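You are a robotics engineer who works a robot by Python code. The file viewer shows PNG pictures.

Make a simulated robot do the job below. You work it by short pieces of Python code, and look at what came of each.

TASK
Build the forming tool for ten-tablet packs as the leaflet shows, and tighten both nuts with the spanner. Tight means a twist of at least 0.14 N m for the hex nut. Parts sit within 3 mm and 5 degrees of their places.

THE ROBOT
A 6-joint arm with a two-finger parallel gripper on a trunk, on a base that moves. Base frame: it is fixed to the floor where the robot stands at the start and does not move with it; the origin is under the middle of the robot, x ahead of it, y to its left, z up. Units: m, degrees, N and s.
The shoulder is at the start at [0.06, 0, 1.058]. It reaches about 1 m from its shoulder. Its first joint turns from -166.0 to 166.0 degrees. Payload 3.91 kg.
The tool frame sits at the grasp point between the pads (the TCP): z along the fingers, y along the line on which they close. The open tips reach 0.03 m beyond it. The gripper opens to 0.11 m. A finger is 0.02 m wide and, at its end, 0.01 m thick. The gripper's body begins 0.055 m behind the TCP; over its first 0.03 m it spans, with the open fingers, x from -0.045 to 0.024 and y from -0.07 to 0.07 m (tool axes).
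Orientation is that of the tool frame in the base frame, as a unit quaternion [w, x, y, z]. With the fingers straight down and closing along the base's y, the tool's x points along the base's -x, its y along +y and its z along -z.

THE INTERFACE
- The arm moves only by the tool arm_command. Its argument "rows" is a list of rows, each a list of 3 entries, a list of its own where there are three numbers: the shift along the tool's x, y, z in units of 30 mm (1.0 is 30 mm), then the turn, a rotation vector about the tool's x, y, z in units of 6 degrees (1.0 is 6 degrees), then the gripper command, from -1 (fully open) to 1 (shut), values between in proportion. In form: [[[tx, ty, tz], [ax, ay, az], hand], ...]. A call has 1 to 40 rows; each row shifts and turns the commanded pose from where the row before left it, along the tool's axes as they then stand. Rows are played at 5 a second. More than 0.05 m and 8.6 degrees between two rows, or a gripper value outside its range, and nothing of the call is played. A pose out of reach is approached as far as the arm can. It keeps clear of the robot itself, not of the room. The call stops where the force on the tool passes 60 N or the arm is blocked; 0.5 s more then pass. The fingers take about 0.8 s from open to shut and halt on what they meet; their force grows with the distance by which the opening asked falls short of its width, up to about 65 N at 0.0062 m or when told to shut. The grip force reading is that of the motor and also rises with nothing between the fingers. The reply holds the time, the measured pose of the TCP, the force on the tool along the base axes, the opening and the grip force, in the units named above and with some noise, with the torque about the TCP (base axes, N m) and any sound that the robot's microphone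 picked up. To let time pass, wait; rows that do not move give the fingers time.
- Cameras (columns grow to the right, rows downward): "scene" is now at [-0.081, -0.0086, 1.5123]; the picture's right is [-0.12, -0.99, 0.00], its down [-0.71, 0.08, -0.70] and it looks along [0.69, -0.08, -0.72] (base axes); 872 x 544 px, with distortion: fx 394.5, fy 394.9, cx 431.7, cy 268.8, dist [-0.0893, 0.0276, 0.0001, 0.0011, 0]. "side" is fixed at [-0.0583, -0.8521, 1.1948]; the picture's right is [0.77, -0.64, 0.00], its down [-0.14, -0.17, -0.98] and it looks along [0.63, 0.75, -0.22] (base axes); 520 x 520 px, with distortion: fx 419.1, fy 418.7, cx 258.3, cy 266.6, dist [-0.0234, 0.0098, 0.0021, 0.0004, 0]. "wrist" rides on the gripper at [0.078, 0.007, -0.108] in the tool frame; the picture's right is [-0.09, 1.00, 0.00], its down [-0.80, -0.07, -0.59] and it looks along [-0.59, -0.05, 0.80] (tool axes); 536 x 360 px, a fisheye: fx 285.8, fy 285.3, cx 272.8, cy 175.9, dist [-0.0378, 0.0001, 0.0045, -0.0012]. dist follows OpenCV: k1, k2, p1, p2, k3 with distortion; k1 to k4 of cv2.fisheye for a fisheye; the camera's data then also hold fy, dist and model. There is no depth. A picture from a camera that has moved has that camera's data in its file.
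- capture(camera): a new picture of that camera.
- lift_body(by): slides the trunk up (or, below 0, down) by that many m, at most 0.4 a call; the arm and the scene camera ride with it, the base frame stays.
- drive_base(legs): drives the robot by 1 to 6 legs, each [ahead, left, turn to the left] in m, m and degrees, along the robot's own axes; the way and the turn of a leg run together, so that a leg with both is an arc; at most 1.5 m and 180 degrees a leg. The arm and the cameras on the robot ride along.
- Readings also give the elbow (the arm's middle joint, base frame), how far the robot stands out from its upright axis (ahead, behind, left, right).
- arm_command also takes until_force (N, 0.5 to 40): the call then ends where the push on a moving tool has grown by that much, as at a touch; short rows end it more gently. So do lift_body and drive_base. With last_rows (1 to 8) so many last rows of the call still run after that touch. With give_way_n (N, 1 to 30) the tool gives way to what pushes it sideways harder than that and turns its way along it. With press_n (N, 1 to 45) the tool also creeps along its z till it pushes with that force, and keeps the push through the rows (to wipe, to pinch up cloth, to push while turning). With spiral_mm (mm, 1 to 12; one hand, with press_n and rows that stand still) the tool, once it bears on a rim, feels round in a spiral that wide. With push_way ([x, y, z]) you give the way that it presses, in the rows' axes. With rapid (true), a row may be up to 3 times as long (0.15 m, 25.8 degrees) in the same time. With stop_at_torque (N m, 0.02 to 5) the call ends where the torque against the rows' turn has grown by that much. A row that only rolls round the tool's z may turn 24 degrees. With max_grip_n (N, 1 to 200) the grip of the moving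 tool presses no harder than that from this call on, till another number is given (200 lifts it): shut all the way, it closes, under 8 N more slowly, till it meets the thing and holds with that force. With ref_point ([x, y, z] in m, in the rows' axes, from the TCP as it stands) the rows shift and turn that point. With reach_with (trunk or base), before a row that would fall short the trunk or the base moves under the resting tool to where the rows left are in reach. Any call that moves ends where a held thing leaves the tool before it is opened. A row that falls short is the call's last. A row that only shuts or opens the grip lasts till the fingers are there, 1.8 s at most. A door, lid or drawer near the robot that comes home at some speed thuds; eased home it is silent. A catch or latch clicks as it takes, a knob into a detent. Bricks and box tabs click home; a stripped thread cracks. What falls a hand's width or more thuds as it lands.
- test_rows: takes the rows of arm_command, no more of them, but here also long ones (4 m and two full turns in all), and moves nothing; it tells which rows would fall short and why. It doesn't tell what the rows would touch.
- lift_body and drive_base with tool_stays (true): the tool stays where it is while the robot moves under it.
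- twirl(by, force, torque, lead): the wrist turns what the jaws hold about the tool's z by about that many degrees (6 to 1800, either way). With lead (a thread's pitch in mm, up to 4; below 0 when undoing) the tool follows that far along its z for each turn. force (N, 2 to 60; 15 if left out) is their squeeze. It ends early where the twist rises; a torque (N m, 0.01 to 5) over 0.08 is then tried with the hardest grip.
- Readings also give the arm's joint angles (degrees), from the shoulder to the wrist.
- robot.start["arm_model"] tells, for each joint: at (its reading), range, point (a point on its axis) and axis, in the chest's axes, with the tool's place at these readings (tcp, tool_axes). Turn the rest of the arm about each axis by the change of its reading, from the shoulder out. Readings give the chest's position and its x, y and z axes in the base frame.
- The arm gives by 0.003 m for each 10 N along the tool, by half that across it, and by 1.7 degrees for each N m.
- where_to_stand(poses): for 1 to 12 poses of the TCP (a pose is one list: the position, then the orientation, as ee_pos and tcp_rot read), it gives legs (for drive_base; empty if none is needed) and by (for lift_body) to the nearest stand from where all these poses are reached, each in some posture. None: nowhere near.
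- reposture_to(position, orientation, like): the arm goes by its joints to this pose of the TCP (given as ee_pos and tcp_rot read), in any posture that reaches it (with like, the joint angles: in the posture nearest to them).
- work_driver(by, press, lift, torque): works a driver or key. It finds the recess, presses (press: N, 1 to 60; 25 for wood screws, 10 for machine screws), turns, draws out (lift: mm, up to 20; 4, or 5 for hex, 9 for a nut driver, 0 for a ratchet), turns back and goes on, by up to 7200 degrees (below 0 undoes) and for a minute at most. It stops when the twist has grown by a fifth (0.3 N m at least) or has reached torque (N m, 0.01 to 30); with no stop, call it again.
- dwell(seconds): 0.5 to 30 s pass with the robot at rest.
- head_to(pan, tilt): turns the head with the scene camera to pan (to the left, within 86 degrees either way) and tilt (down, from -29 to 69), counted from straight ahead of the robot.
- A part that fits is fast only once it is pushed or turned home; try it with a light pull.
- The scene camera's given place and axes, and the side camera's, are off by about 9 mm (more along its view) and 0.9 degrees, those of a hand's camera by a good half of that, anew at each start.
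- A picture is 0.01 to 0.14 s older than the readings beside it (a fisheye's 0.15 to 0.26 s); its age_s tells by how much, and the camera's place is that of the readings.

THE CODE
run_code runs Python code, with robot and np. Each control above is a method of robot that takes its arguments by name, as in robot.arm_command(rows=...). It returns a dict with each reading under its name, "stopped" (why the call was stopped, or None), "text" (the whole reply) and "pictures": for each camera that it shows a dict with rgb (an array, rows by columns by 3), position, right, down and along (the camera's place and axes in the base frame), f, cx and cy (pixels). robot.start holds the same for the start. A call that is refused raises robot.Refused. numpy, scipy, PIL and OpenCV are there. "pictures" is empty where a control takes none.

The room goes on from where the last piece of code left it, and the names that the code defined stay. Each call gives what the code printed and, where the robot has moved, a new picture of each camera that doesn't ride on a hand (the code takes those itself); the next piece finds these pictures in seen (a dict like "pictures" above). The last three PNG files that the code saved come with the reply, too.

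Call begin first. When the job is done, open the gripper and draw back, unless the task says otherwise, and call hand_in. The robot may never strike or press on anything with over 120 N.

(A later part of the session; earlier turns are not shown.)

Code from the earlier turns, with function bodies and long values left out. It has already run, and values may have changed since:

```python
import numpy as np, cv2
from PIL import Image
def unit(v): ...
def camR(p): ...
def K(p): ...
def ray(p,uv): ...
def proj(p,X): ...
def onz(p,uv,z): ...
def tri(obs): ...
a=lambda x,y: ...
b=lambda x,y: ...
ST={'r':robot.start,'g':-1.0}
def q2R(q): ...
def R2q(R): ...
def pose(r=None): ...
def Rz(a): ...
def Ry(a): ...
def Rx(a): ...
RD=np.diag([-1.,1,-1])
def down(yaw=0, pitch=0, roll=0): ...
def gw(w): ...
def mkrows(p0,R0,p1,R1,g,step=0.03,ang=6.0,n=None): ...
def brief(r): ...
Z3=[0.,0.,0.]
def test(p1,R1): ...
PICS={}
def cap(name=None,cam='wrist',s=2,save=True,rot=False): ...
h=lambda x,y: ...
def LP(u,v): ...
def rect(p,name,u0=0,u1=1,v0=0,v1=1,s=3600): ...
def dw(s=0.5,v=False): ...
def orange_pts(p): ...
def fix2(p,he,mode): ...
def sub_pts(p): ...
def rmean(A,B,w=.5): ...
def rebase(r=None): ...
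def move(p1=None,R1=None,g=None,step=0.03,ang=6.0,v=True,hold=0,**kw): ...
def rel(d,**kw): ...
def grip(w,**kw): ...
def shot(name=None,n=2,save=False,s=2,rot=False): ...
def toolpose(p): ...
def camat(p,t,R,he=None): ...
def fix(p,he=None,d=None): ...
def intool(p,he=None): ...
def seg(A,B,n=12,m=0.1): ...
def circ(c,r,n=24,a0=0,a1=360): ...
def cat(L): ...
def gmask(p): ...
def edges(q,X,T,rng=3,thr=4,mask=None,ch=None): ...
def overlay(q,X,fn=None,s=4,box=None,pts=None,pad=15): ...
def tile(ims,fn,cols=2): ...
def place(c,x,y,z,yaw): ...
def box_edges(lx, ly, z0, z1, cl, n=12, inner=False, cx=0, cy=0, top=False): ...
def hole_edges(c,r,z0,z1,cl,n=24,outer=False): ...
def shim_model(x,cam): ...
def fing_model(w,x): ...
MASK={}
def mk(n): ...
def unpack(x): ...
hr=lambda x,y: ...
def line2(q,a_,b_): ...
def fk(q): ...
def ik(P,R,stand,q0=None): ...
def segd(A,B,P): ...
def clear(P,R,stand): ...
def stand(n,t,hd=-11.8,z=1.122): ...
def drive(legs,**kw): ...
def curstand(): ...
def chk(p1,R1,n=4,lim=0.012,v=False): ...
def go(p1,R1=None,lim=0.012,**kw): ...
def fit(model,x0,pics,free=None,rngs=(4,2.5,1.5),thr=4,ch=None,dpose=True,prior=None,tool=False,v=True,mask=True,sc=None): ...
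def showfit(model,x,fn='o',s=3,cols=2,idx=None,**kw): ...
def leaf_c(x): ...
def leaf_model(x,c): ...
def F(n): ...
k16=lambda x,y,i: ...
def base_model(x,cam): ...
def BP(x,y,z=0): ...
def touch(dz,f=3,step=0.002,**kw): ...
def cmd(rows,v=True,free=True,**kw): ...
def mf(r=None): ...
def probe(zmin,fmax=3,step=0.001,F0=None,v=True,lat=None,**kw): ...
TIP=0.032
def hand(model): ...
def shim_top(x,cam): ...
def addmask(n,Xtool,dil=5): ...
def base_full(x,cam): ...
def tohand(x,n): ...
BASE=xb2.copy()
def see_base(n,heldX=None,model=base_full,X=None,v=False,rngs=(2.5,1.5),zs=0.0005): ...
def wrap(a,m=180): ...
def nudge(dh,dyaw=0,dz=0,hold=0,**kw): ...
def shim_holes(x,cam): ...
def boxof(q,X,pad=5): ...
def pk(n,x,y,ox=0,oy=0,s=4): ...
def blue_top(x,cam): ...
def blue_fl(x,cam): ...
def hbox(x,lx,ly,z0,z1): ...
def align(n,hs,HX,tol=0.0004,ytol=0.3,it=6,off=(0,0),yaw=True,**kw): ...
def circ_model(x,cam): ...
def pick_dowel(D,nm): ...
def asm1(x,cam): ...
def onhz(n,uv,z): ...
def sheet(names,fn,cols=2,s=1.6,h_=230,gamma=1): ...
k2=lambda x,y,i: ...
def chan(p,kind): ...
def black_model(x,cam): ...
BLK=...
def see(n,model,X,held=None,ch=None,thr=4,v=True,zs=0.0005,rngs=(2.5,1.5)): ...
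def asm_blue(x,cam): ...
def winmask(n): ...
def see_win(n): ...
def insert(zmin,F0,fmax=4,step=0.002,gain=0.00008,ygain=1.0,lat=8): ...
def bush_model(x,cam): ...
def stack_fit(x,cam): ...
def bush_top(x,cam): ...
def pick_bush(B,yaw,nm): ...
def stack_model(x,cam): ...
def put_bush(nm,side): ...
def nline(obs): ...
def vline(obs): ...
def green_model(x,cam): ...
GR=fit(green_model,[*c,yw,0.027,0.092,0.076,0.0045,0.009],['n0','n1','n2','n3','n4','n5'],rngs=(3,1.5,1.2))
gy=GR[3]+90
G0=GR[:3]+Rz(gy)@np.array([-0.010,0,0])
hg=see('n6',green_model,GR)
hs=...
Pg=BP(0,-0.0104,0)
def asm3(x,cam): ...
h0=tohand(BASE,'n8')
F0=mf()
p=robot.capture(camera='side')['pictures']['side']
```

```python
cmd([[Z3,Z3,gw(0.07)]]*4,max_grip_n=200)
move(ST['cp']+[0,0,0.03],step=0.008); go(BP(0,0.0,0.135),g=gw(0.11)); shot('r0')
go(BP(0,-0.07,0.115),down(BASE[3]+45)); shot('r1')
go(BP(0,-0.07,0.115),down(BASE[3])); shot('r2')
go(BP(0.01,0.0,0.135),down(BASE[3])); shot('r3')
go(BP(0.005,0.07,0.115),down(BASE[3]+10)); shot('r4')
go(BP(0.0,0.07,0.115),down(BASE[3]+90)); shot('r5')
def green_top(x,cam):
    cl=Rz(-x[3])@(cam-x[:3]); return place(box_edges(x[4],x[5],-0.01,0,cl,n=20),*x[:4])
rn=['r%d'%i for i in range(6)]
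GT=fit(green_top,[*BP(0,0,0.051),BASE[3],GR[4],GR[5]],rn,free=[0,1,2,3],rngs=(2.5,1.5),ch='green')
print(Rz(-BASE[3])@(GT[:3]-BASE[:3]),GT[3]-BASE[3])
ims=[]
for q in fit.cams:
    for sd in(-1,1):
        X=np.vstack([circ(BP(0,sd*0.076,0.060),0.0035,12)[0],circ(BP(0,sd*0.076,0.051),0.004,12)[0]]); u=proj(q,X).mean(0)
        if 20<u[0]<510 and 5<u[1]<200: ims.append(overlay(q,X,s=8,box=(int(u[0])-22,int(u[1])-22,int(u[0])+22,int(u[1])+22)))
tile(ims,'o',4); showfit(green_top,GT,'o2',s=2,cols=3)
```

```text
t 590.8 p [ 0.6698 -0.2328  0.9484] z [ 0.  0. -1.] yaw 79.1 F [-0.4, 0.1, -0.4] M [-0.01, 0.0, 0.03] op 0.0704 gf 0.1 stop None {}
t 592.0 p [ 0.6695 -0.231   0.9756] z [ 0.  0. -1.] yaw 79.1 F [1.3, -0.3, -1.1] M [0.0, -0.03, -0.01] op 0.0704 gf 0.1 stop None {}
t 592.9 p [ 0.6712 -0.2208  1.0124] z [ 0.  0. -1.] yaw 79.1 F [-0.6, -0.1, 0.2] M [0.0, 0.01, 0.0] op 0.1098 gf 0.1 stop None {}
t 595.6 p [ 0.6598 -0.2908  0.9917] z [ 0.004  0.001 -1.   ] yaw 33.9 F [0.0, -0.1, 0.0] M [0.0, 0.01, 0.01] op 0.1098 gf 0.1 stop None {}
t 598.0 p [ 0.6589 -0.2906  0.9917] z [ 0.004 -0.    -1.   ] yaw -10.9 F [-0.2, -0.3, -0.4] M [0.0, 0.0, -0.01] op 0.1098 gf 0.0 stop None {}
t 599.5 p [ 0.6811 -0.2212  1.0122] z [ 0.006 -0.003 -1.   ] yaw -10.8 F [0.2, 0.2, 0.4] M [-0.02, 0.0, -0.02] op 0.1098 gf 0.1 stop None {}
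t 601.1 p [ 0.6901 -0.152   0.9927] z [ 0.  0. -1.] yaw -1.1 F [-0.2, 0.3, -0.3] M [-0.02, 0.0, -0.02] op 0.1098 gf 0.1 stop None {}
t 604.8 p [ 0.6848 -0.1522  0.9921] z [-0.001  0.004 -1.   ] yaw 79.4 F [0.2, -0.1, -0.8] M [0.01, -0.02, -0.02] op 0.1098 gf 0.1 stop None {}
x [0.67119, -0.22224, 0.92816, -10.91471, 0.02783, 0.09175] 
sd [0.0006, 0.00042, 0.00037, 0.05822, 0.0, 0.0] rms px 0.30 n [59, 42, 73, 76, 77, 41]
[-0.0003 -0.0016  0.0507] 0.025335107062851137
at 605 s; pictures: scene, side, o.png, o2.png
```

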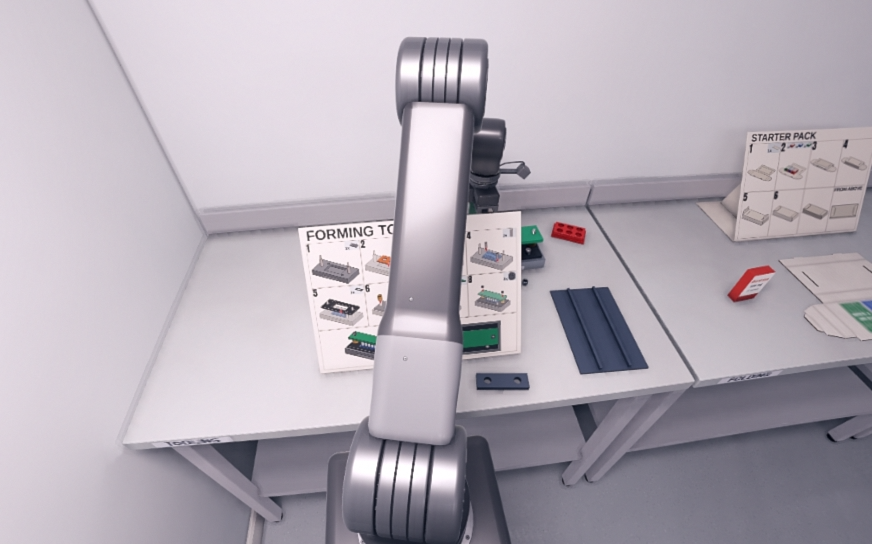

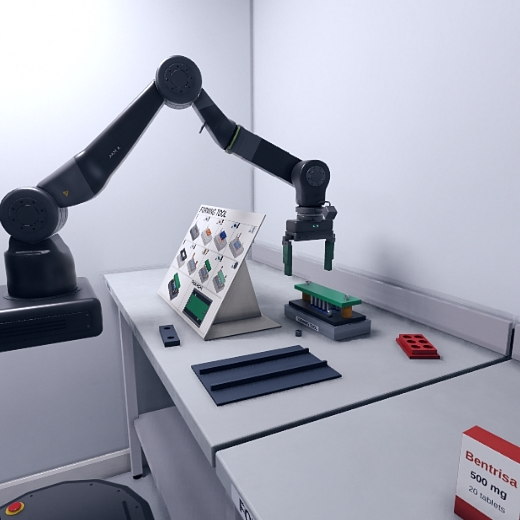

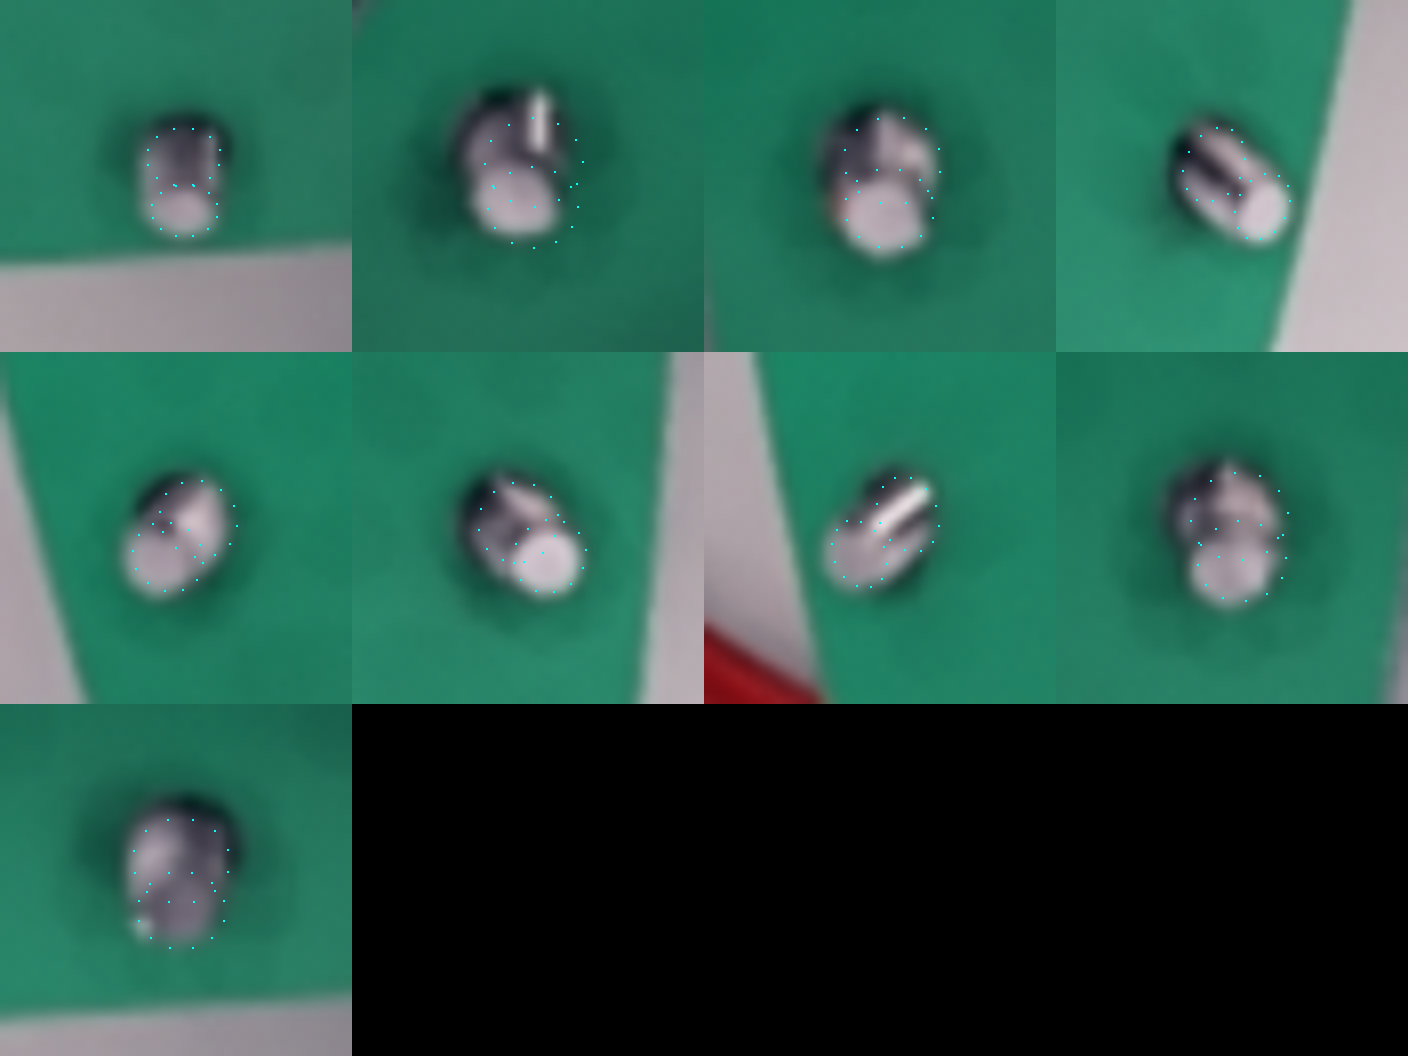

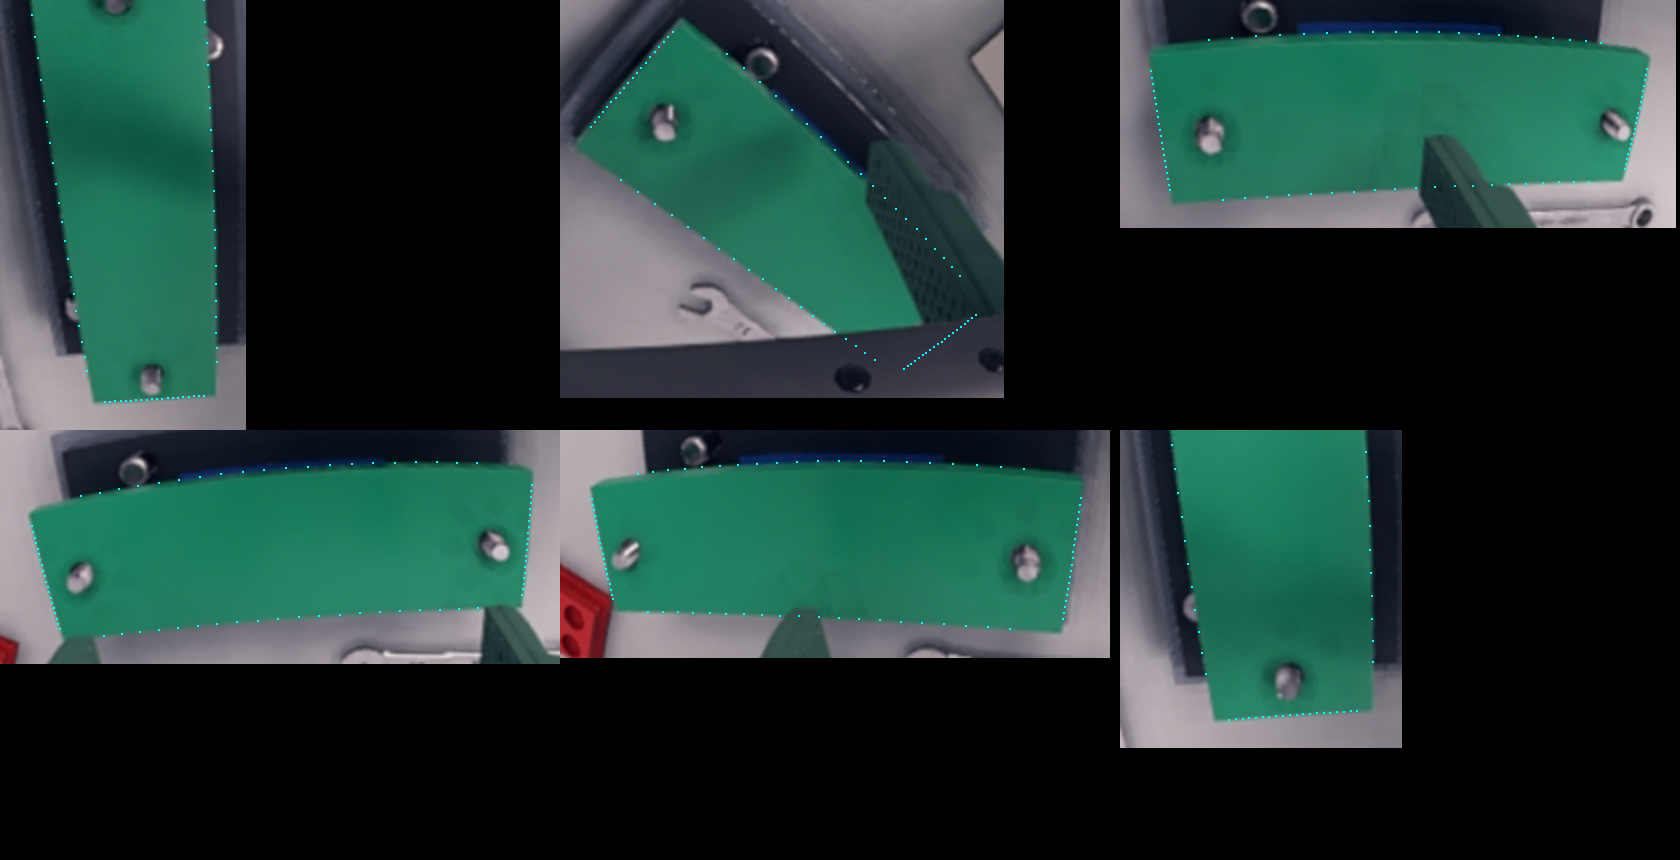

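```python
picks=[(184,211),(161,201),(179,215),(208,211),(157,212),(197,209),(149,208),(173,219),(177,208)]
ob={-1:[],1:[]};i=0
for q in fit.cams:
    for sd in(-1,1):
        X=np.vstack([circ(BP(0,sd*0.076,0.060),0.0035,12)[0],circ(BP(0,sd*0.076,0.051),0.004,12)[0]]); u=proj(q,X).mean(0)
        if 20<u[0]<510 and 5<u[1]<200:
            ob[sd].append((q,(int(u[0])-22+picks[i][0]/8-.5,int(u[1])-22+picks[i][1]/8-.5))); i+=1
STUD={}
for sd in ob:
    X,e=tri(ob[sd]); STUD[sd]=Rz(-GT[3])@(X-GT[:3]); print(sd,X,STUD[sd],e)
N2=np.array([0.8935,0.0469,0.8574])
go(BP(0.03,0.1,0.14),down(20)); go([0.86,0.04,1.0],down(-12)); 
go([N2[0]-0.01,N2[1],0.93]); shot('t0')
go([N2[0]-0.02,N2[1]+0.04,0.93]); shot('t1')
go([N2[0]-0.02,N2[1]-0.04,0.93]); shot('t2')
go([N2[0],N2[1],0.91]); shot('t3')
def crop(n,X,r=20,s=10,g=0.6):
    u=proj(F(n),X); im=(255*(PICS[n]['rgb']/255.)**g).astype(np.uint8)
    return Image.fromarray(im).crop((int(u[0])-r,int(u[1])-r,int(u[0])+r,int(u[1])+r)).resize((2*r*s,2*r*s),Image.BICUBIC)
N1=np.array([0.5675,-0.2384,0.857])
tile([crop(n,N2) for n in('t0','t1','t2','t3')]+[crop(n,N1) for n in('s4','u9','n8','e4')],'o',4)
```

```text
-1 [ 0.6578 -0.2967  0.9372] [ 0.0009 -0.0756  0.009 ] [array([0.5, 0.3]), array([-0.9,  0.1]), array([0.3, 0. ]), array([ 0.1, -0.1])]
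1 [ 0.6862 -0.1469  0.9386] [0.0005 0.0768 0.0104] [array([-0. ,  0.2]), array([-0.1,  0.3]), array([-0.3,  0.2]), array([ 0.5, -0.3]), array([ 0.3, -0.3])]
t 607.7 p [ 0.7218 -0.1276  1.0175] z [-0.001  0.004 -1.   ] yaw 20.0 F [0.1, 0.5, 0.3] M [0.0, -0.01, -0.05] op 0.1098 gf 0.0 stop None {}
t 609.8 p [0.86   0.0408 1.0011] z [ 0.004 -0.    -1.   ] yaw -11.7 F [0.9, -0.7, 1.7] M [0.03, 0.02, -0.01] op 0.1098 gf 0.0 stop None {}
t 611.6 p [0.8822 0.0461 0.9303] z [-0.    -0.002 -1.   ] yaw -11.8 F [0.3, 0.0, -0.7] M [0.01, 0.0, -0.03] op 0.1098 gf 0.1 stop None {}
t 612.9 p [0.8735 0.087  0.9309] z [-0.    -0.002 -1.   ] yaw -11.8 F [0.8, -0.2, 0.0] M [0.0, -0.02, -0.03] op 0.1098 gf 0.0 stop None {}
t 614.4 p [0.8749 0.0065 0.9317] z [ 0.002  0.004 -1.   ] yaw -11.7 F [0.2, 0.8, 0.2] M [-0.01, -0.02, -0.03] op 0.1098 gf 0.1 stop None {}
t 615.7 p [0.8934 0.0455 0.9097] z [-0.002 -0.002 -1.   ] yaw -11.7 F [-0.2, 0.1, 0.3] M [-0.01, 0.03, 0.01] op 0.1098 gf 0.1 stop None {}
at 616 s; pictures: scene, side, o.png
```

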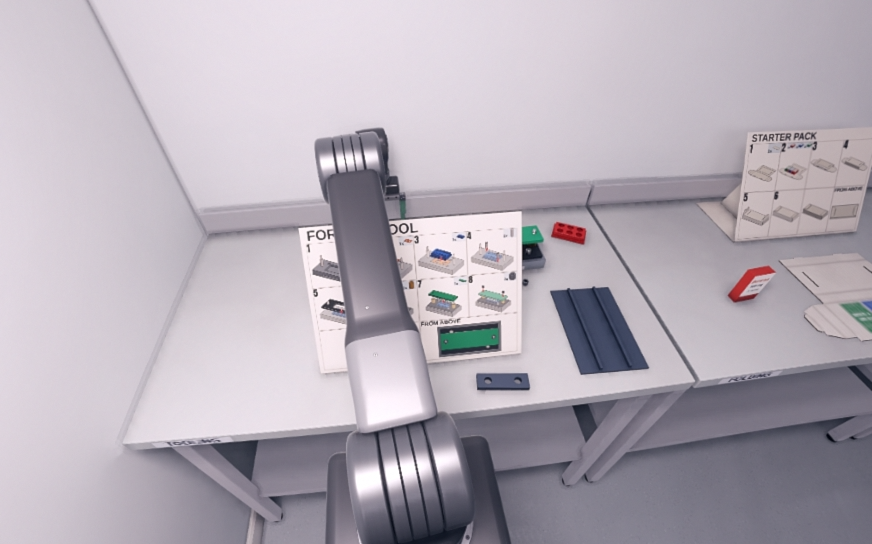

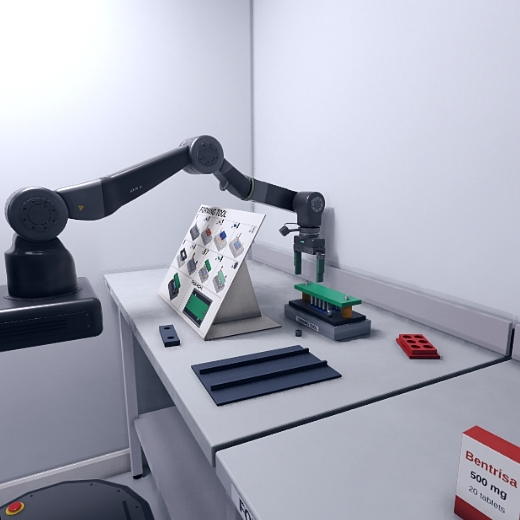

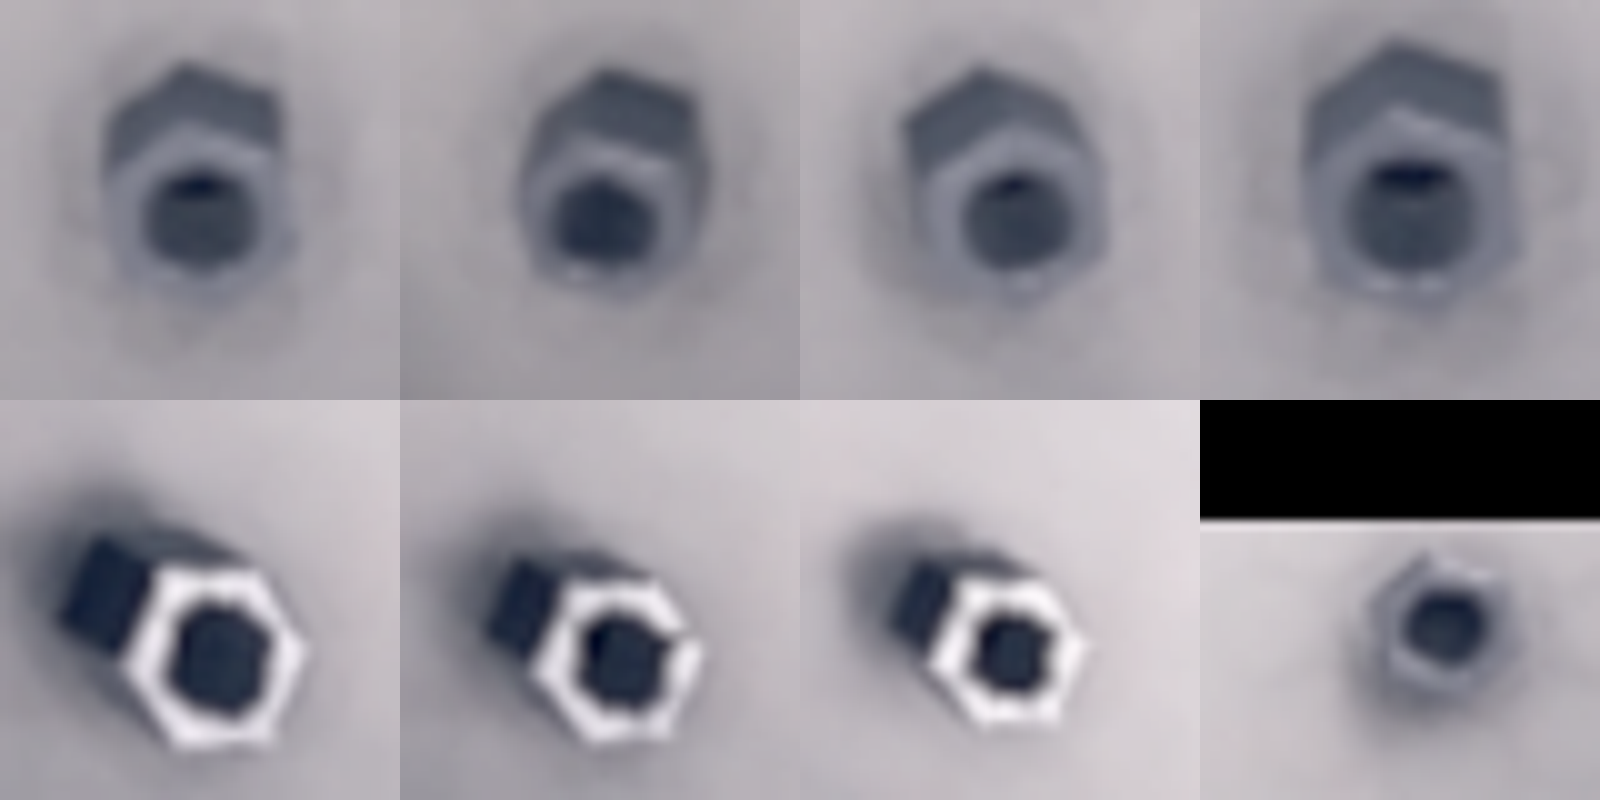

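```python
def nut_model(x,cam,bore=True):
    cl=Rz(-x[3])@(cam-x[:3]); L=[]; R_=x[4]/np.cos(np.pi/6)
    for k in range(6):
        a_=np.radians(60*k); nn=np.array([np.cos(a_),np.sin(a_)]); A=R_*np.array([np.cos(a_-np.pi/6),np.sin(a_-np.pi/6)]);B=R_*np.array([np.cos(a_+np.pi/6),np.sin(a_+np.pi/6)])
        z=-x[6] if (cl[:2]-nn*x[4])@nn>0 else 0
        L.append(seg([*A,z],[*B,z],5,0.2))
    if bore: L.append(circ((0,0,0),x[5],14))
    return place(cat(L),*x[:4])
def nutfit(X,pics,yaws=range(0,60,15),free=(0,1,2,3,4,5,6)):
    best=None
    for y_ in yaws:
        x=fit(nut_model,[*X[:3],y_,0.0065,0.0042,0.0115],pics,free=[0,1,3],rngs=(2.5,1.5),v=False,thr=3,dpose=False)
        sc=np.mean([np.mean(np.where(ok,np.minimum(np.abs(np.sum((proj(q,nut_model(x,q['position'])[0])-m)*nn,1)),1),1)) for q,(m,nn,ok) in zip(fit.cams,fit.E)])
        if best is None or sc<best[0]: best=(sc,x)
    return fit(nut_model,best[1],pics,free=free,rngs=(2,1.2),thr=3)
NU2=nutfit([0.8935,0.0469,0.860],['t0','t1','t2','t3','n2','n3','n4','n5'])
showfit(nut_model,NU2,'o',s=8,cols=4,pad=8)
A=tri([(F(n),proj(F(n),N1).astype(int)-20+np.array(u)/10-.5) for n,u in[('s4',(216,258)),('u9',(218,260)),('n8',(211,250)),('e4',(245,226))]]);print(A)
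NU1=nutfit(A[0],['s4','u9','n8','e4','b7','b8','b5','b6'])
showfit(nut_model,NU1,'o2',s=8,cols=4,pad=8)
```

```text
x [0.89296, 0.04685, 0.86019, 22.99757, 0.00646, 0.00398, 0.01153] 
sd [0.00046, 0.0003, 0.0008, 1.19905, 6e-05, 5e-05, 0.00023] rms px 0.21 n [44, 44, 41, 44, 37, 37, 28, 38]
(array([ 0.5691, -0.2358,  0.8604]), [array([-0.1,  0.6]), array([-0.4, -0.3]), array([0.3, 0.4]), array([-0.6, -0.2])])
x [0.56905, -0.23536, 0.86006, 26.04572, 0.0063, 0.00407, 0.01231] 
sd [0.00049, 0.00026, 0.00088, 1.47999, 7e-05, 6e-05, 0.00034] rms px 0.27 n [43, 44, 44, 36, 38, 40, 44, 31]
at 616 s; pictures: o.png, o2.png
```

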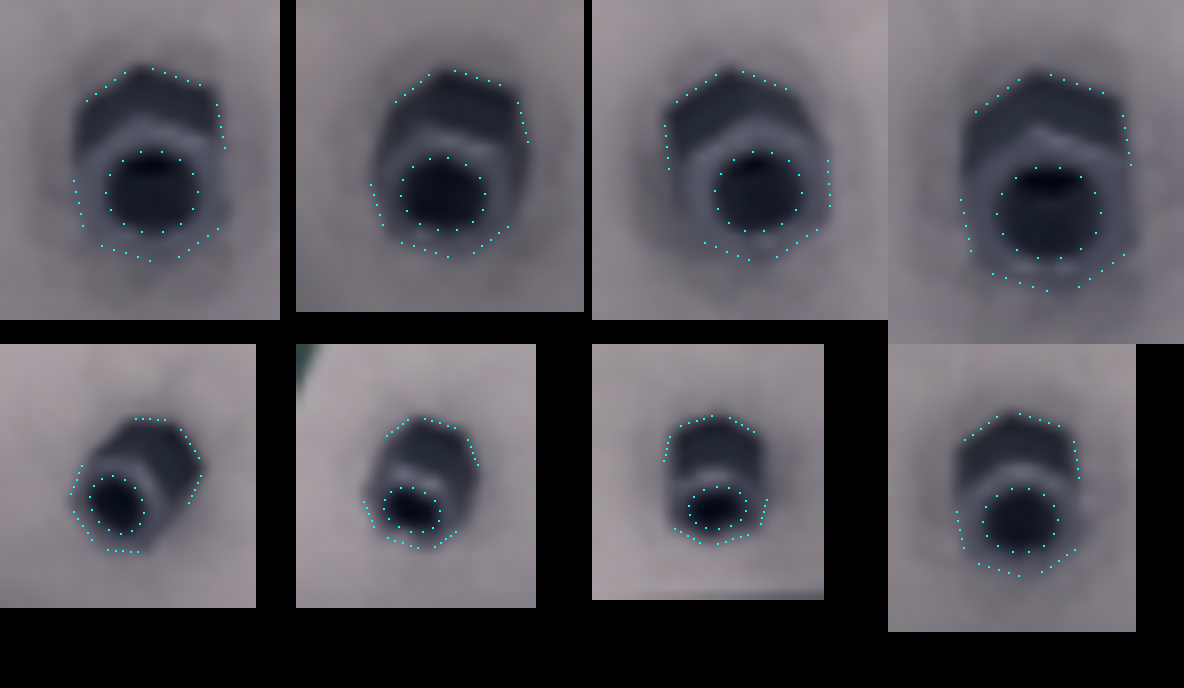

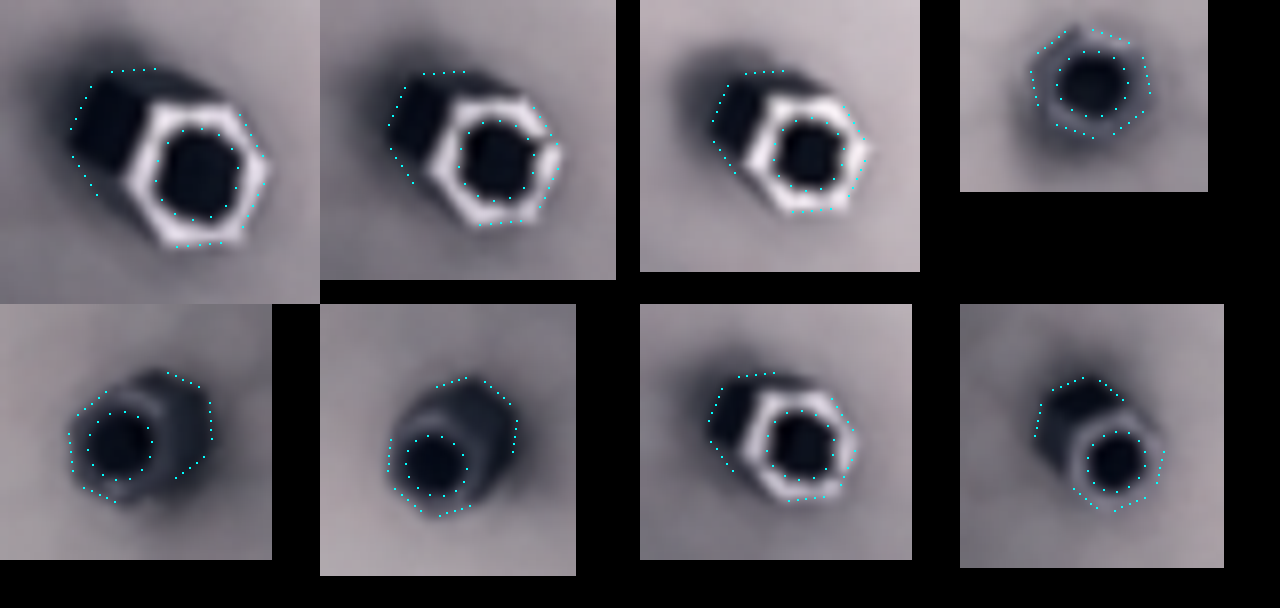

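```python
def pick_nut(NU,yaw,nm):
    zt=0.8483+TIP+0.0035
    go([NU[0],NU[1],0.905],down(yaw),g=gw(0.03),hold=2); chk([NU[0],NU[1],zt],ST['cR'],v=True)
    hn=see(nm+'a',nut_model,NU,thr=3)
    nudge(hn[:2]*0.8,0,zt+0.005-ST['cp'][2],step=0.006); 
    dw(1); F0=mf(); probe(zt,2,step=0.0025,F0=F0)
    hn=see(nm+'b',nut_model,NU,thr=3); z0=hn[2]
    cmd([[Z3,Z3,1.0]]*6,max_grip_n=20); print(mf())
    move(ST['cp']+[0,0,0.01],step=0.004); move(ST['cp']+[0,0,0.04])
    shot(nm+'c'); MASK[nm+'c']=np.zeros((360,536),np.uint8)
    def m(x,cam):
        X,T=nut_model(x,cam); k=np.abs(X[:,1])<0.0052; return X[np.r_[5:15,20:30,30:44]*0+np.r_[0:5,10:20,25:44]],T[np.r_[0:5,10:20,25:44]]
    x=fit(hand(m),[hn[0],0,z0,30,0.0065,0.004,0.012,0,0],[nm+'c'],free=[0,1],tool=True,rngs=(2.5,1.5),thr=3)
    showfit(hand(nut_model),x,s=10,cols=1)
    return x
hs=pick_nut(NU2,NU2[3]-30,'w')
```

```text
t 617.3 p [0.8938 0.045  0.9049] z [-0.    -0.002 -1.   ] yaw -7.1 F [-0.8, 0.1, -0.2] M [0.01, -0.01, 0.02] op 0.0301 gf 0.1 stop None {}
clear 0.025 [-6. 81.  0. 26.  0. 74.  2.]
x [-0.00082, 0.00186, -0.04434, 30.13708, 0.00646, 0.00398, 0.01153, 0.08991, -0.04625] 
sd [0.00059, 0.0001, 0.00126, 0.39675, 0.0, 0.0, 0.0, 0.0, 0.0] rms px 0.28 n [39]
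cz 0.8864 [0.8935, 0.0471, 0.8849] [ 0.1  0.4 -0.2] [-0.02, 0.03, 0.01] 0.0301  
cz 0.8839 [0.8928, 0.0488, 0.8846] [0.  0.3 0.2] [0.01, 0.03, 0.01] 0.0301  
cz 0.8838 [0.8928, 0.0487, 0.8846] [-0.1  0.1 -0.1] [0.02, -0.01, 0.02] 0.0301  
x [-0.00036, -0.00065, -0.02383, 30.0476, 0.00646, 0.00398, 0.01153, 0.07715, -0.05527] 
sd [0.00026, 9e-05, 0.00046, 0.40598, 0.0, 0.0, 0.0, 0.0, 0.0] rms px 0.30 n [35]
t 625.7 p [0.8926 0.0492 0.8844] z [-0.002  0.002 -1.   ] yaw -7.2 F [-0.7, -0.6, 0.4] M [-0.01, 0.0, 0.0] op 0.0124 gf 20.6 stop None {}
[ 0.16 -0.04 -0.01]
t 626.7 p [0.8923 0.048  0.894 ] z [-0.002  0.002 -1.   ] yaw -7.2 F [-0.4, -0.7, -0.7] M [-0.01, 0.02, -0.01] op 0.0124 gf 20.4 stop None {}
t 627.6 p [0.8931 0.047  0.9345] z [ 0.     0.002 -1.   ] yaw -7.2 F [-0.4, 0.0, 0.5] M [0.02, -0.02, 0.0] op 0.0124 gf 21.1 stop None {}
x [-0.00038, 0.00049, -0.02383, 30.0, 0.0065, 0.004, 0.012, 0.0, 0.0] 
sd [0.00012, 0.00015, 0.0, 0.0, 0.0, 0.0, 0.0, 0.0, 0.0] rms px 0.71 n [31]
at 628 s; pictures: scene, side, o.png
```

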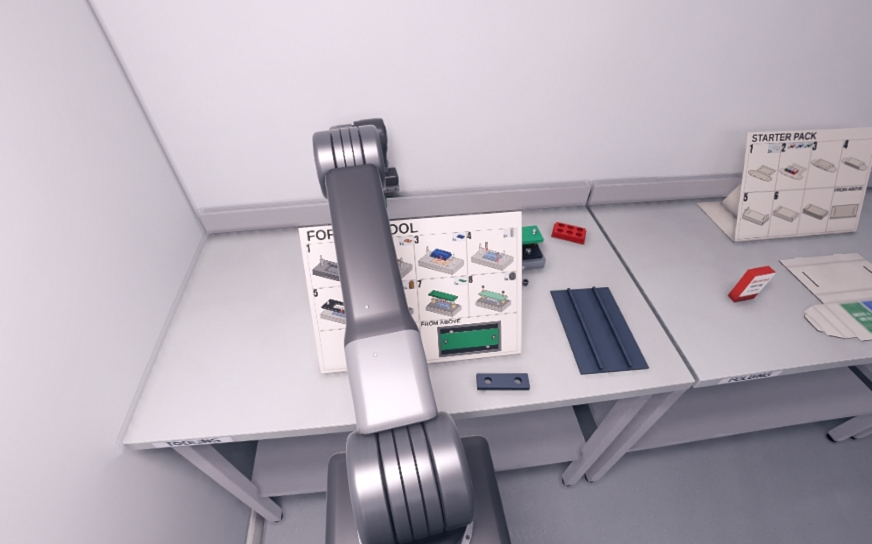

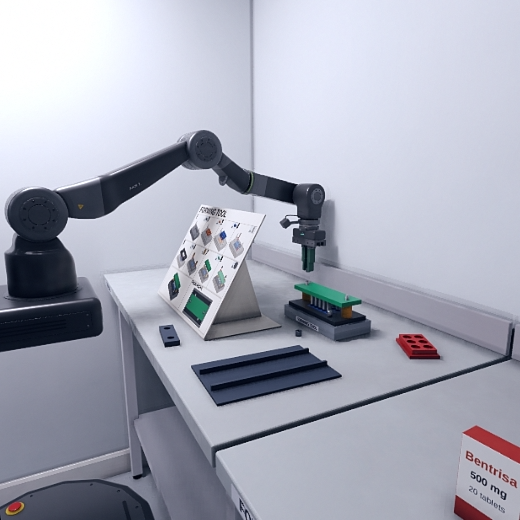

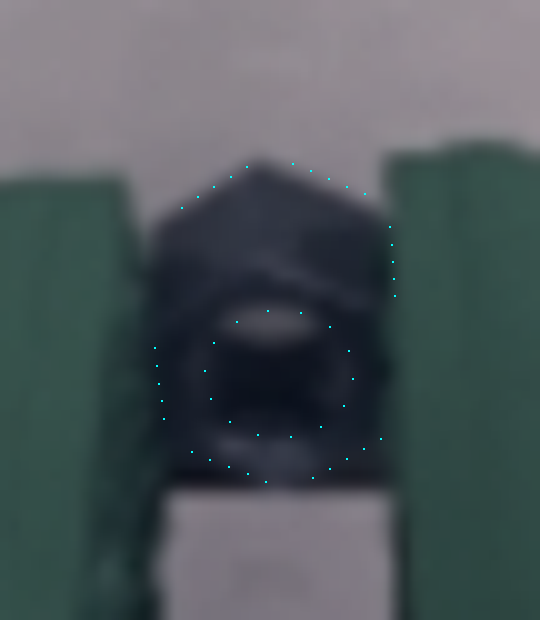

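```python
hs[:2]=[-0.0003,0.0]
SL=np.array([0.0006,0.0766,0.0098]); SR=np.array([0.0007,-0.0755,0.0098])
def GP(v): return GT[:3]+Rz(GT[3])@np.array(v,float)
go([0.86,0.04,1.01]); go(GP(SL)+[0.03,0.01,0.075],down(60)); go(GP(SL)+[0,0,0.065],down(GT[3]+90))
for yw in range(-180,150,30): 
    c=clear(GP(SL)+[0,0,0.026],down(yw),curstand()); print(yw,c['q'][-1],c['fore'],c['cam'],c['body'],end=' | ')
move(GP(SL)+[0,0,0.043],step=0.008)
HX=hbox(hs,0.0075,0.0075,-0.012,0)
def see_green(n,v=False):
    return see(n,green_top,GT,held=[HX],ch='green',v=v)
def align_stud(n,S,it=4,tol=0.0004):
    for i in range(it):
        hb=see_green(n); Rt=Rx(hb[-2])@Ry(hb[-1]); tg=hb[:3]+Rt@Rz(hb[3])@S; e=tg[:2]-hs[:2]
        print('e',(e*1000).round(2),'gap %.4f'%(hs[2]-0.012-tg[2]),mf().round(1),ST['r']['ee_pos'],'n',int(fit.E[0][2].sum()))
        if np.abs(e).max()<tol: break
        if i<it-1: nudge(e*(0.8 if i==0 else 0.5))
    return hb,tg
hb,tg=align_stud('x0',SL)
q=intool(PICS['x0']); overlay(q,np.vstack([hand(green_top)(hb,q['position'])[0],circ(tg,0.0035,12)[0]@RD]),'o',s=6,box=(190,50,360,200))
```

```text
t 629.1 p [0.8596 0.0394 1.0084] z [ 0.     0.002 -1.   ] yaw -7.2 F [-0.2, 0.3, -0.7] M [-0.01, 0.0, -0.04] op 0.0124 gf 21.0 stop None {}
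t 632.7 p [ 0.716  -0.1377  1.0147] z [ 0.001  0.003 -1.   ] yaw 59.6 F [0.4, 0.4, -0.8] M [-0.01, 0.0, 0.01] op 0.0124 gf 20.9 stop None {}
t 633.9 p [ 0.6862 -0.1467  1.0033] z [ 0.002  0.001 -1.   ] yaw 79.3 F [0.4, 0.1, 0.4] M [-0.03, -0.01, -0.01] op 0.0124 gf 20.8 stop None {}
-180 154.0 0.078 0.204 0.09 | -150 124.0 0.078 0.186 0.061 | -120 94.0 0.078 0.15 0.044 | -90 64.0 0.078 0.106 0.053 | -60 34.0 0.078 0.066 0.081 | -30 4.0 0.078 0.042 0.11 | 0 -26.0 0.078 0.037 0.11 | 30 -56.0 0.078 0.053 0.08 | 60 -86.0 0.078 0.093 0.053 | 90 -116.0 0.078 0.136 0.045 | 120 -146.0 0.078 0.173 0.062 | t 635.1 p [ 0.6846 -0.146   0.981 ] z [ 0.     0.003 -1.   ] yaw 79.1 F [0.7, 0.0, 0.4] M [-0.02, 0.01, -0.02] op 0.0124 gf 21.1 stop None {}
e [-0.51 -0.77] gap 0.0057 [0.2 0.2 0.2] [0.6846, -0.1461, 0.981] n 21
e [0.31 0.71] gap 0.0057 [ 0.3  0.3 -0.3] [0.6854, -0.1472, 0.9809] n 20
e [0.26 0.73] gap 0.0057 [ 0.1  0.1 -0.2] [0.6854, -0.1472, 0.9809] n 20
e [0.23 0.71] gap 0.0057 [-0.4 -0.2 -0.4] [0.6854, -0.1472, 0.9809] n 20
at 638 s; pictures: scene, side, o.png
```

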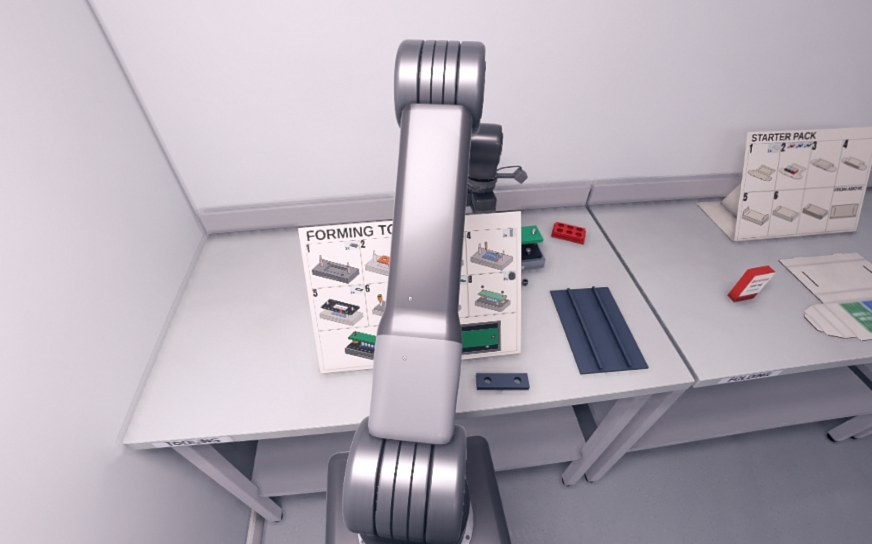

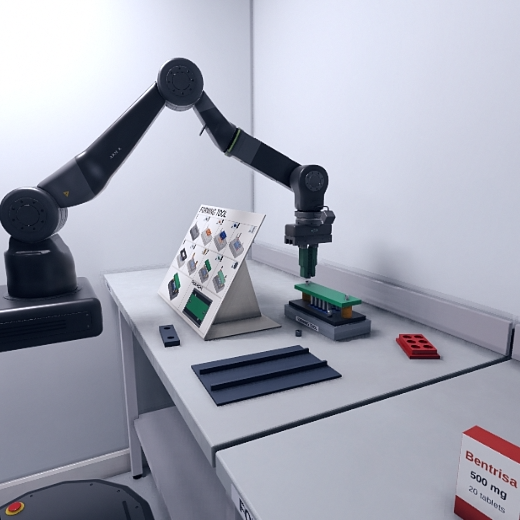

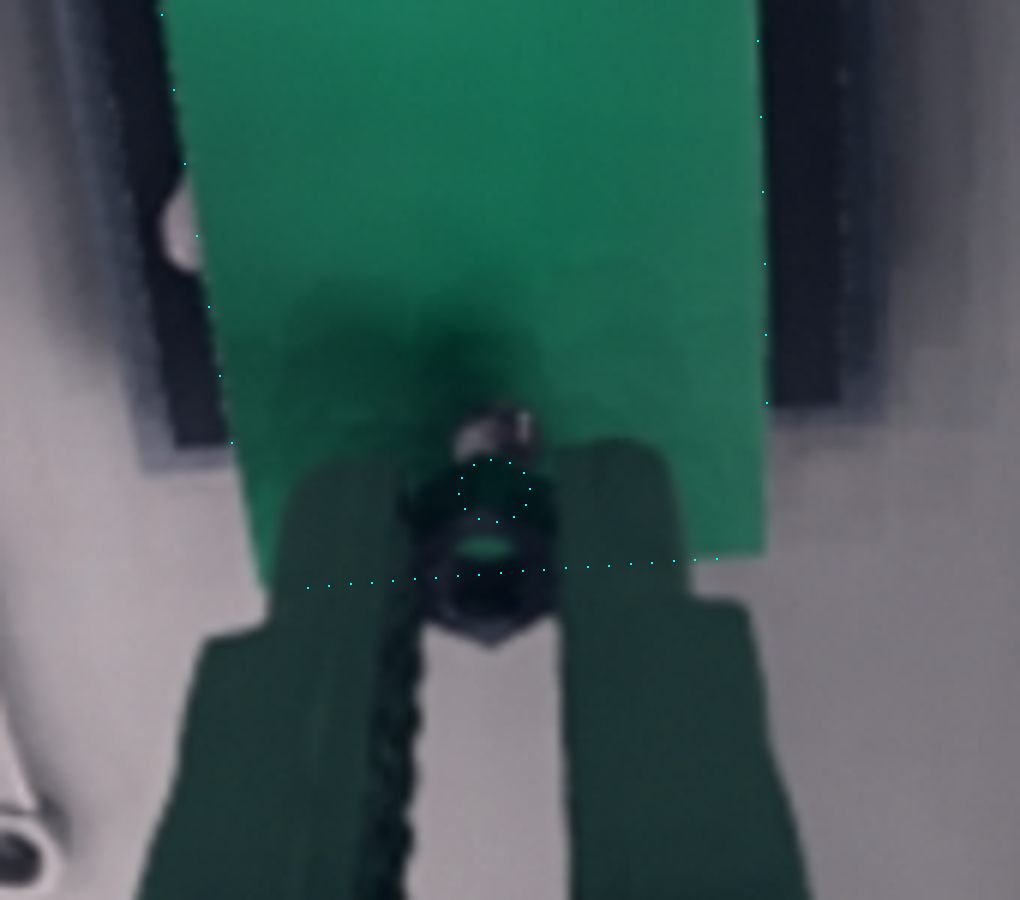

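```python
dw(1);F0=mf();print(F0)
nudge((0,0),0,-0.003,hold=2)
hb,tg=align_stud('x0',SL,it=2,tol=0.0005)
insert(0.968,F0,fmax=2.5,step=0.001)
hb,tg=align_stud('x1',SL,it=1)
q=intool(PICS['x1']); overlay(q,np.vstack([hand(green_top)(hb,q['position'])[0],circ(tg,0.0035,12)[0]@RD]),'o',s=8,box=(220,90,330,180))
```

```text
[ 0.04 -0.1  -0.23]
e [ 0.15 -0.15] gap 0.0024 [ 0.4 -0.1  0.1] [0.6869, -0.1474, 0.977] n 20
cz 0.9769 [0.6861, -0.1475, 0.9759] [ 0.1  0.  -0.1] [0.01, -0.01, 0.02] 0.0124  
cz 0.9759 [0.686, -0.1477, 0.9763] [ 0.2 -0.2  0.3] [0.01, -0.04, 0.0] 0.0124  
cz 0.9749 [0.6856, -0.1462, 0.9754] [ 0.1 -0.  -0.1] [-0.02, -0.04, 0.0] 0.0124  
cz 0.9739 [0.6865, -0.1475, 0.9746] [ 0.1 -0.4  0.1] [0.03, 0.02, 0.03] 0.0124  
cz 0.9729 [0.6878, -0.1459, 0.9734] [-0.4 -0.2  0.1] [0.01, 0.04, 0.03] 0.0124  
cz 0.9719 [0.6865, -0.147, 0.9718] [-0.4  0.7  0.5] [0.01, 0.0, 0.03] 0.0124  
cz 0.9709 [0.6865, -0.1468, 0.9708] [-0.2  1.6  0.6] [0.06, 0.03, -0.02] 0.0124  
cz 0.9699 [0.6854, -0.1469, 0.969] [0.4 2.  0.2] [0.03, 0.0, 0.01] 0.0124  
cz 0.9689 [0.6859, -0.1463, 0.9689] [0.8 2.4 2.1] [0.08, 0.02, 0.02] 0.0124  
cz 0.9680 [0.6859, -0.1463, 0.9689] [0.5 2.  2.8] [0.04, 0.01, 0.0] 0.0124  
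e [-0.09 -0.05] gap -0.0063 [0.2 2.1 2.4] [0.6859, -0.1463, 0.9689] n 20
at 650 s; pictures: scene, side, o.png
```

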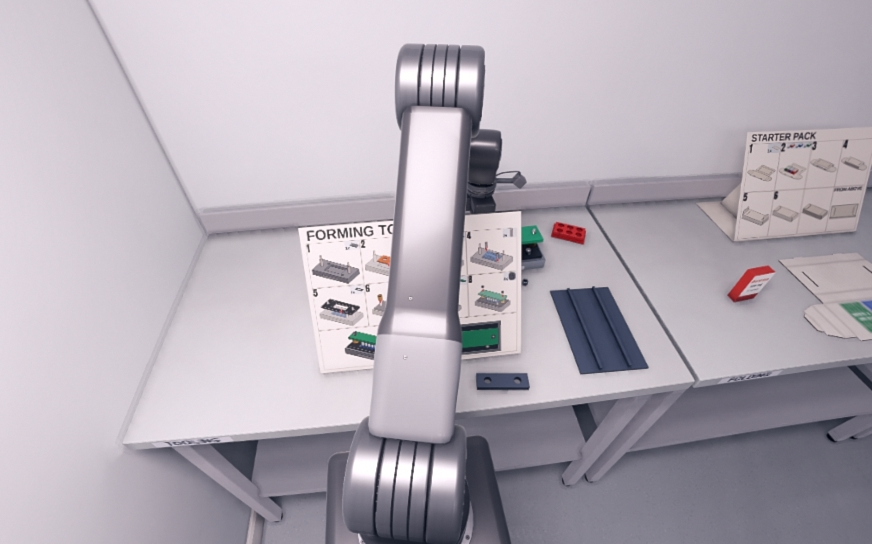

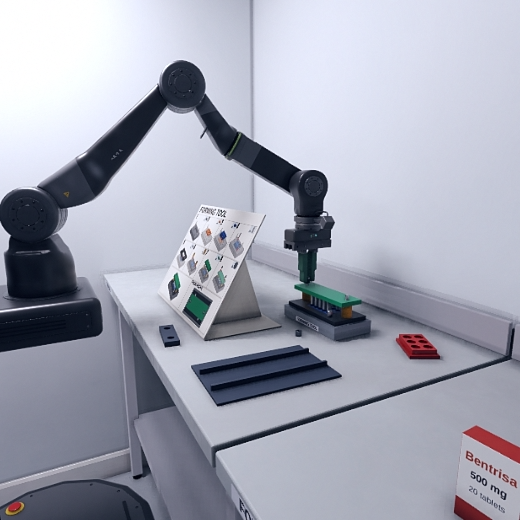

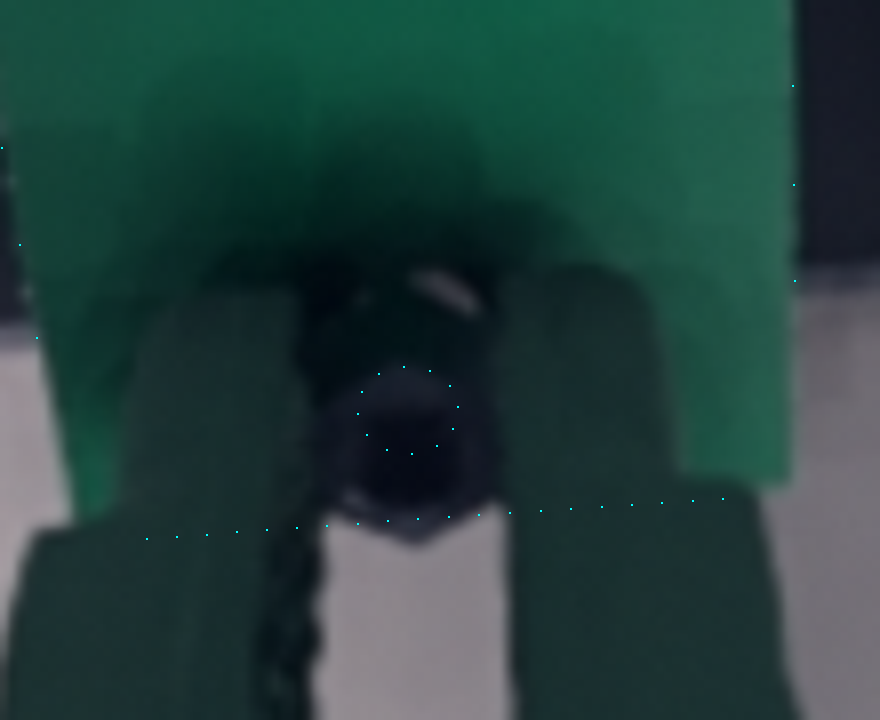

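```python
def turn(deg,lead=1.25,ref=None,v=True,**kw):
    n=int(np.ceil(abs(deg)/8)); a_=deg/n
    rows=[[[0,0,a_/360*lead/30],[0,0,a_/6],ST['g']]]*n+[[Z3,Z3,ST['g']]]*3
    if ref is not None: kw['ref_point']=[float(t) for t in ref]
    r=cmd(rows,v=False,free=False,**kw); p,R=pose()
    if v: print('yaw %.1f'%wrap(np.degrees(np.arctan2(R[1,1],R[0,1]))-90,360),'cz %.4f'%ST['cp'][2],r['ee_pos'],(mf()-F0).round(1),r['moment'],r['opening'],r['joint angles'][-1],r['stopped'] or '',[l for l in r['text'].split('\n') if 'sound' in l or 'heard' in l] or '')
    return r
def ease(gain=0.00013):
    f=mf()-F0; d=np.where(np.abs(f)>0.8,f,0)*gain; d[2]=0
    if np.any(d): move(ST['cp']+d,v=False,free=False)
ease()
for i in range(6):
    r=turn(40,ref=[0.0002,0,0.03])
    if abs(r['moment'][2])>0.1 or r['stopped'] or np.linalg.norm(mf()-F0)>9: break
    ease()
```

```text
yaw 39.2 cz 0.9679 [0.6859, -0.1463, 0.9687] [-0.7 -1.3  2.9] [-0.02, -0.02, -0.02] 0.0124 -64.9  
yaw -1.0 cz 0.9677 [0.686, -0.1463, 0.9685] [-0.1  0.3  3. ] [-0.03, -0.02, 0.01] 0.0124 -24.8  
yaw -41.1 cz 0.9676 [0.6859, -0.1465, 0.9684] [ 0.1  1.6 -0.3] [0.01, -0.07, -0.02] 0.0124 15.1  
yaw -80.9 cz 0.9674 [0.686, -0.1456, 0.9677] [-0.4  1.3  2.9] [-0.01, 0.01, 0.02] 0.0124 55.1  
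yaw -121.2 cz 0.9673 [0.6859, -0.1456, 0.9675] [ 1.6 -2.5 -0.3] [-0.09, -0.03, -0.01] 0.0124 95.4  
yaw -160.9 cz 0.9672 [0.6859, -0.1455, 0.9674] [-0.5 -1.   0.3] [-0.07, -0.01, 0.0] 0.0124 135.1
at 662 s; pictures: scene, side
```

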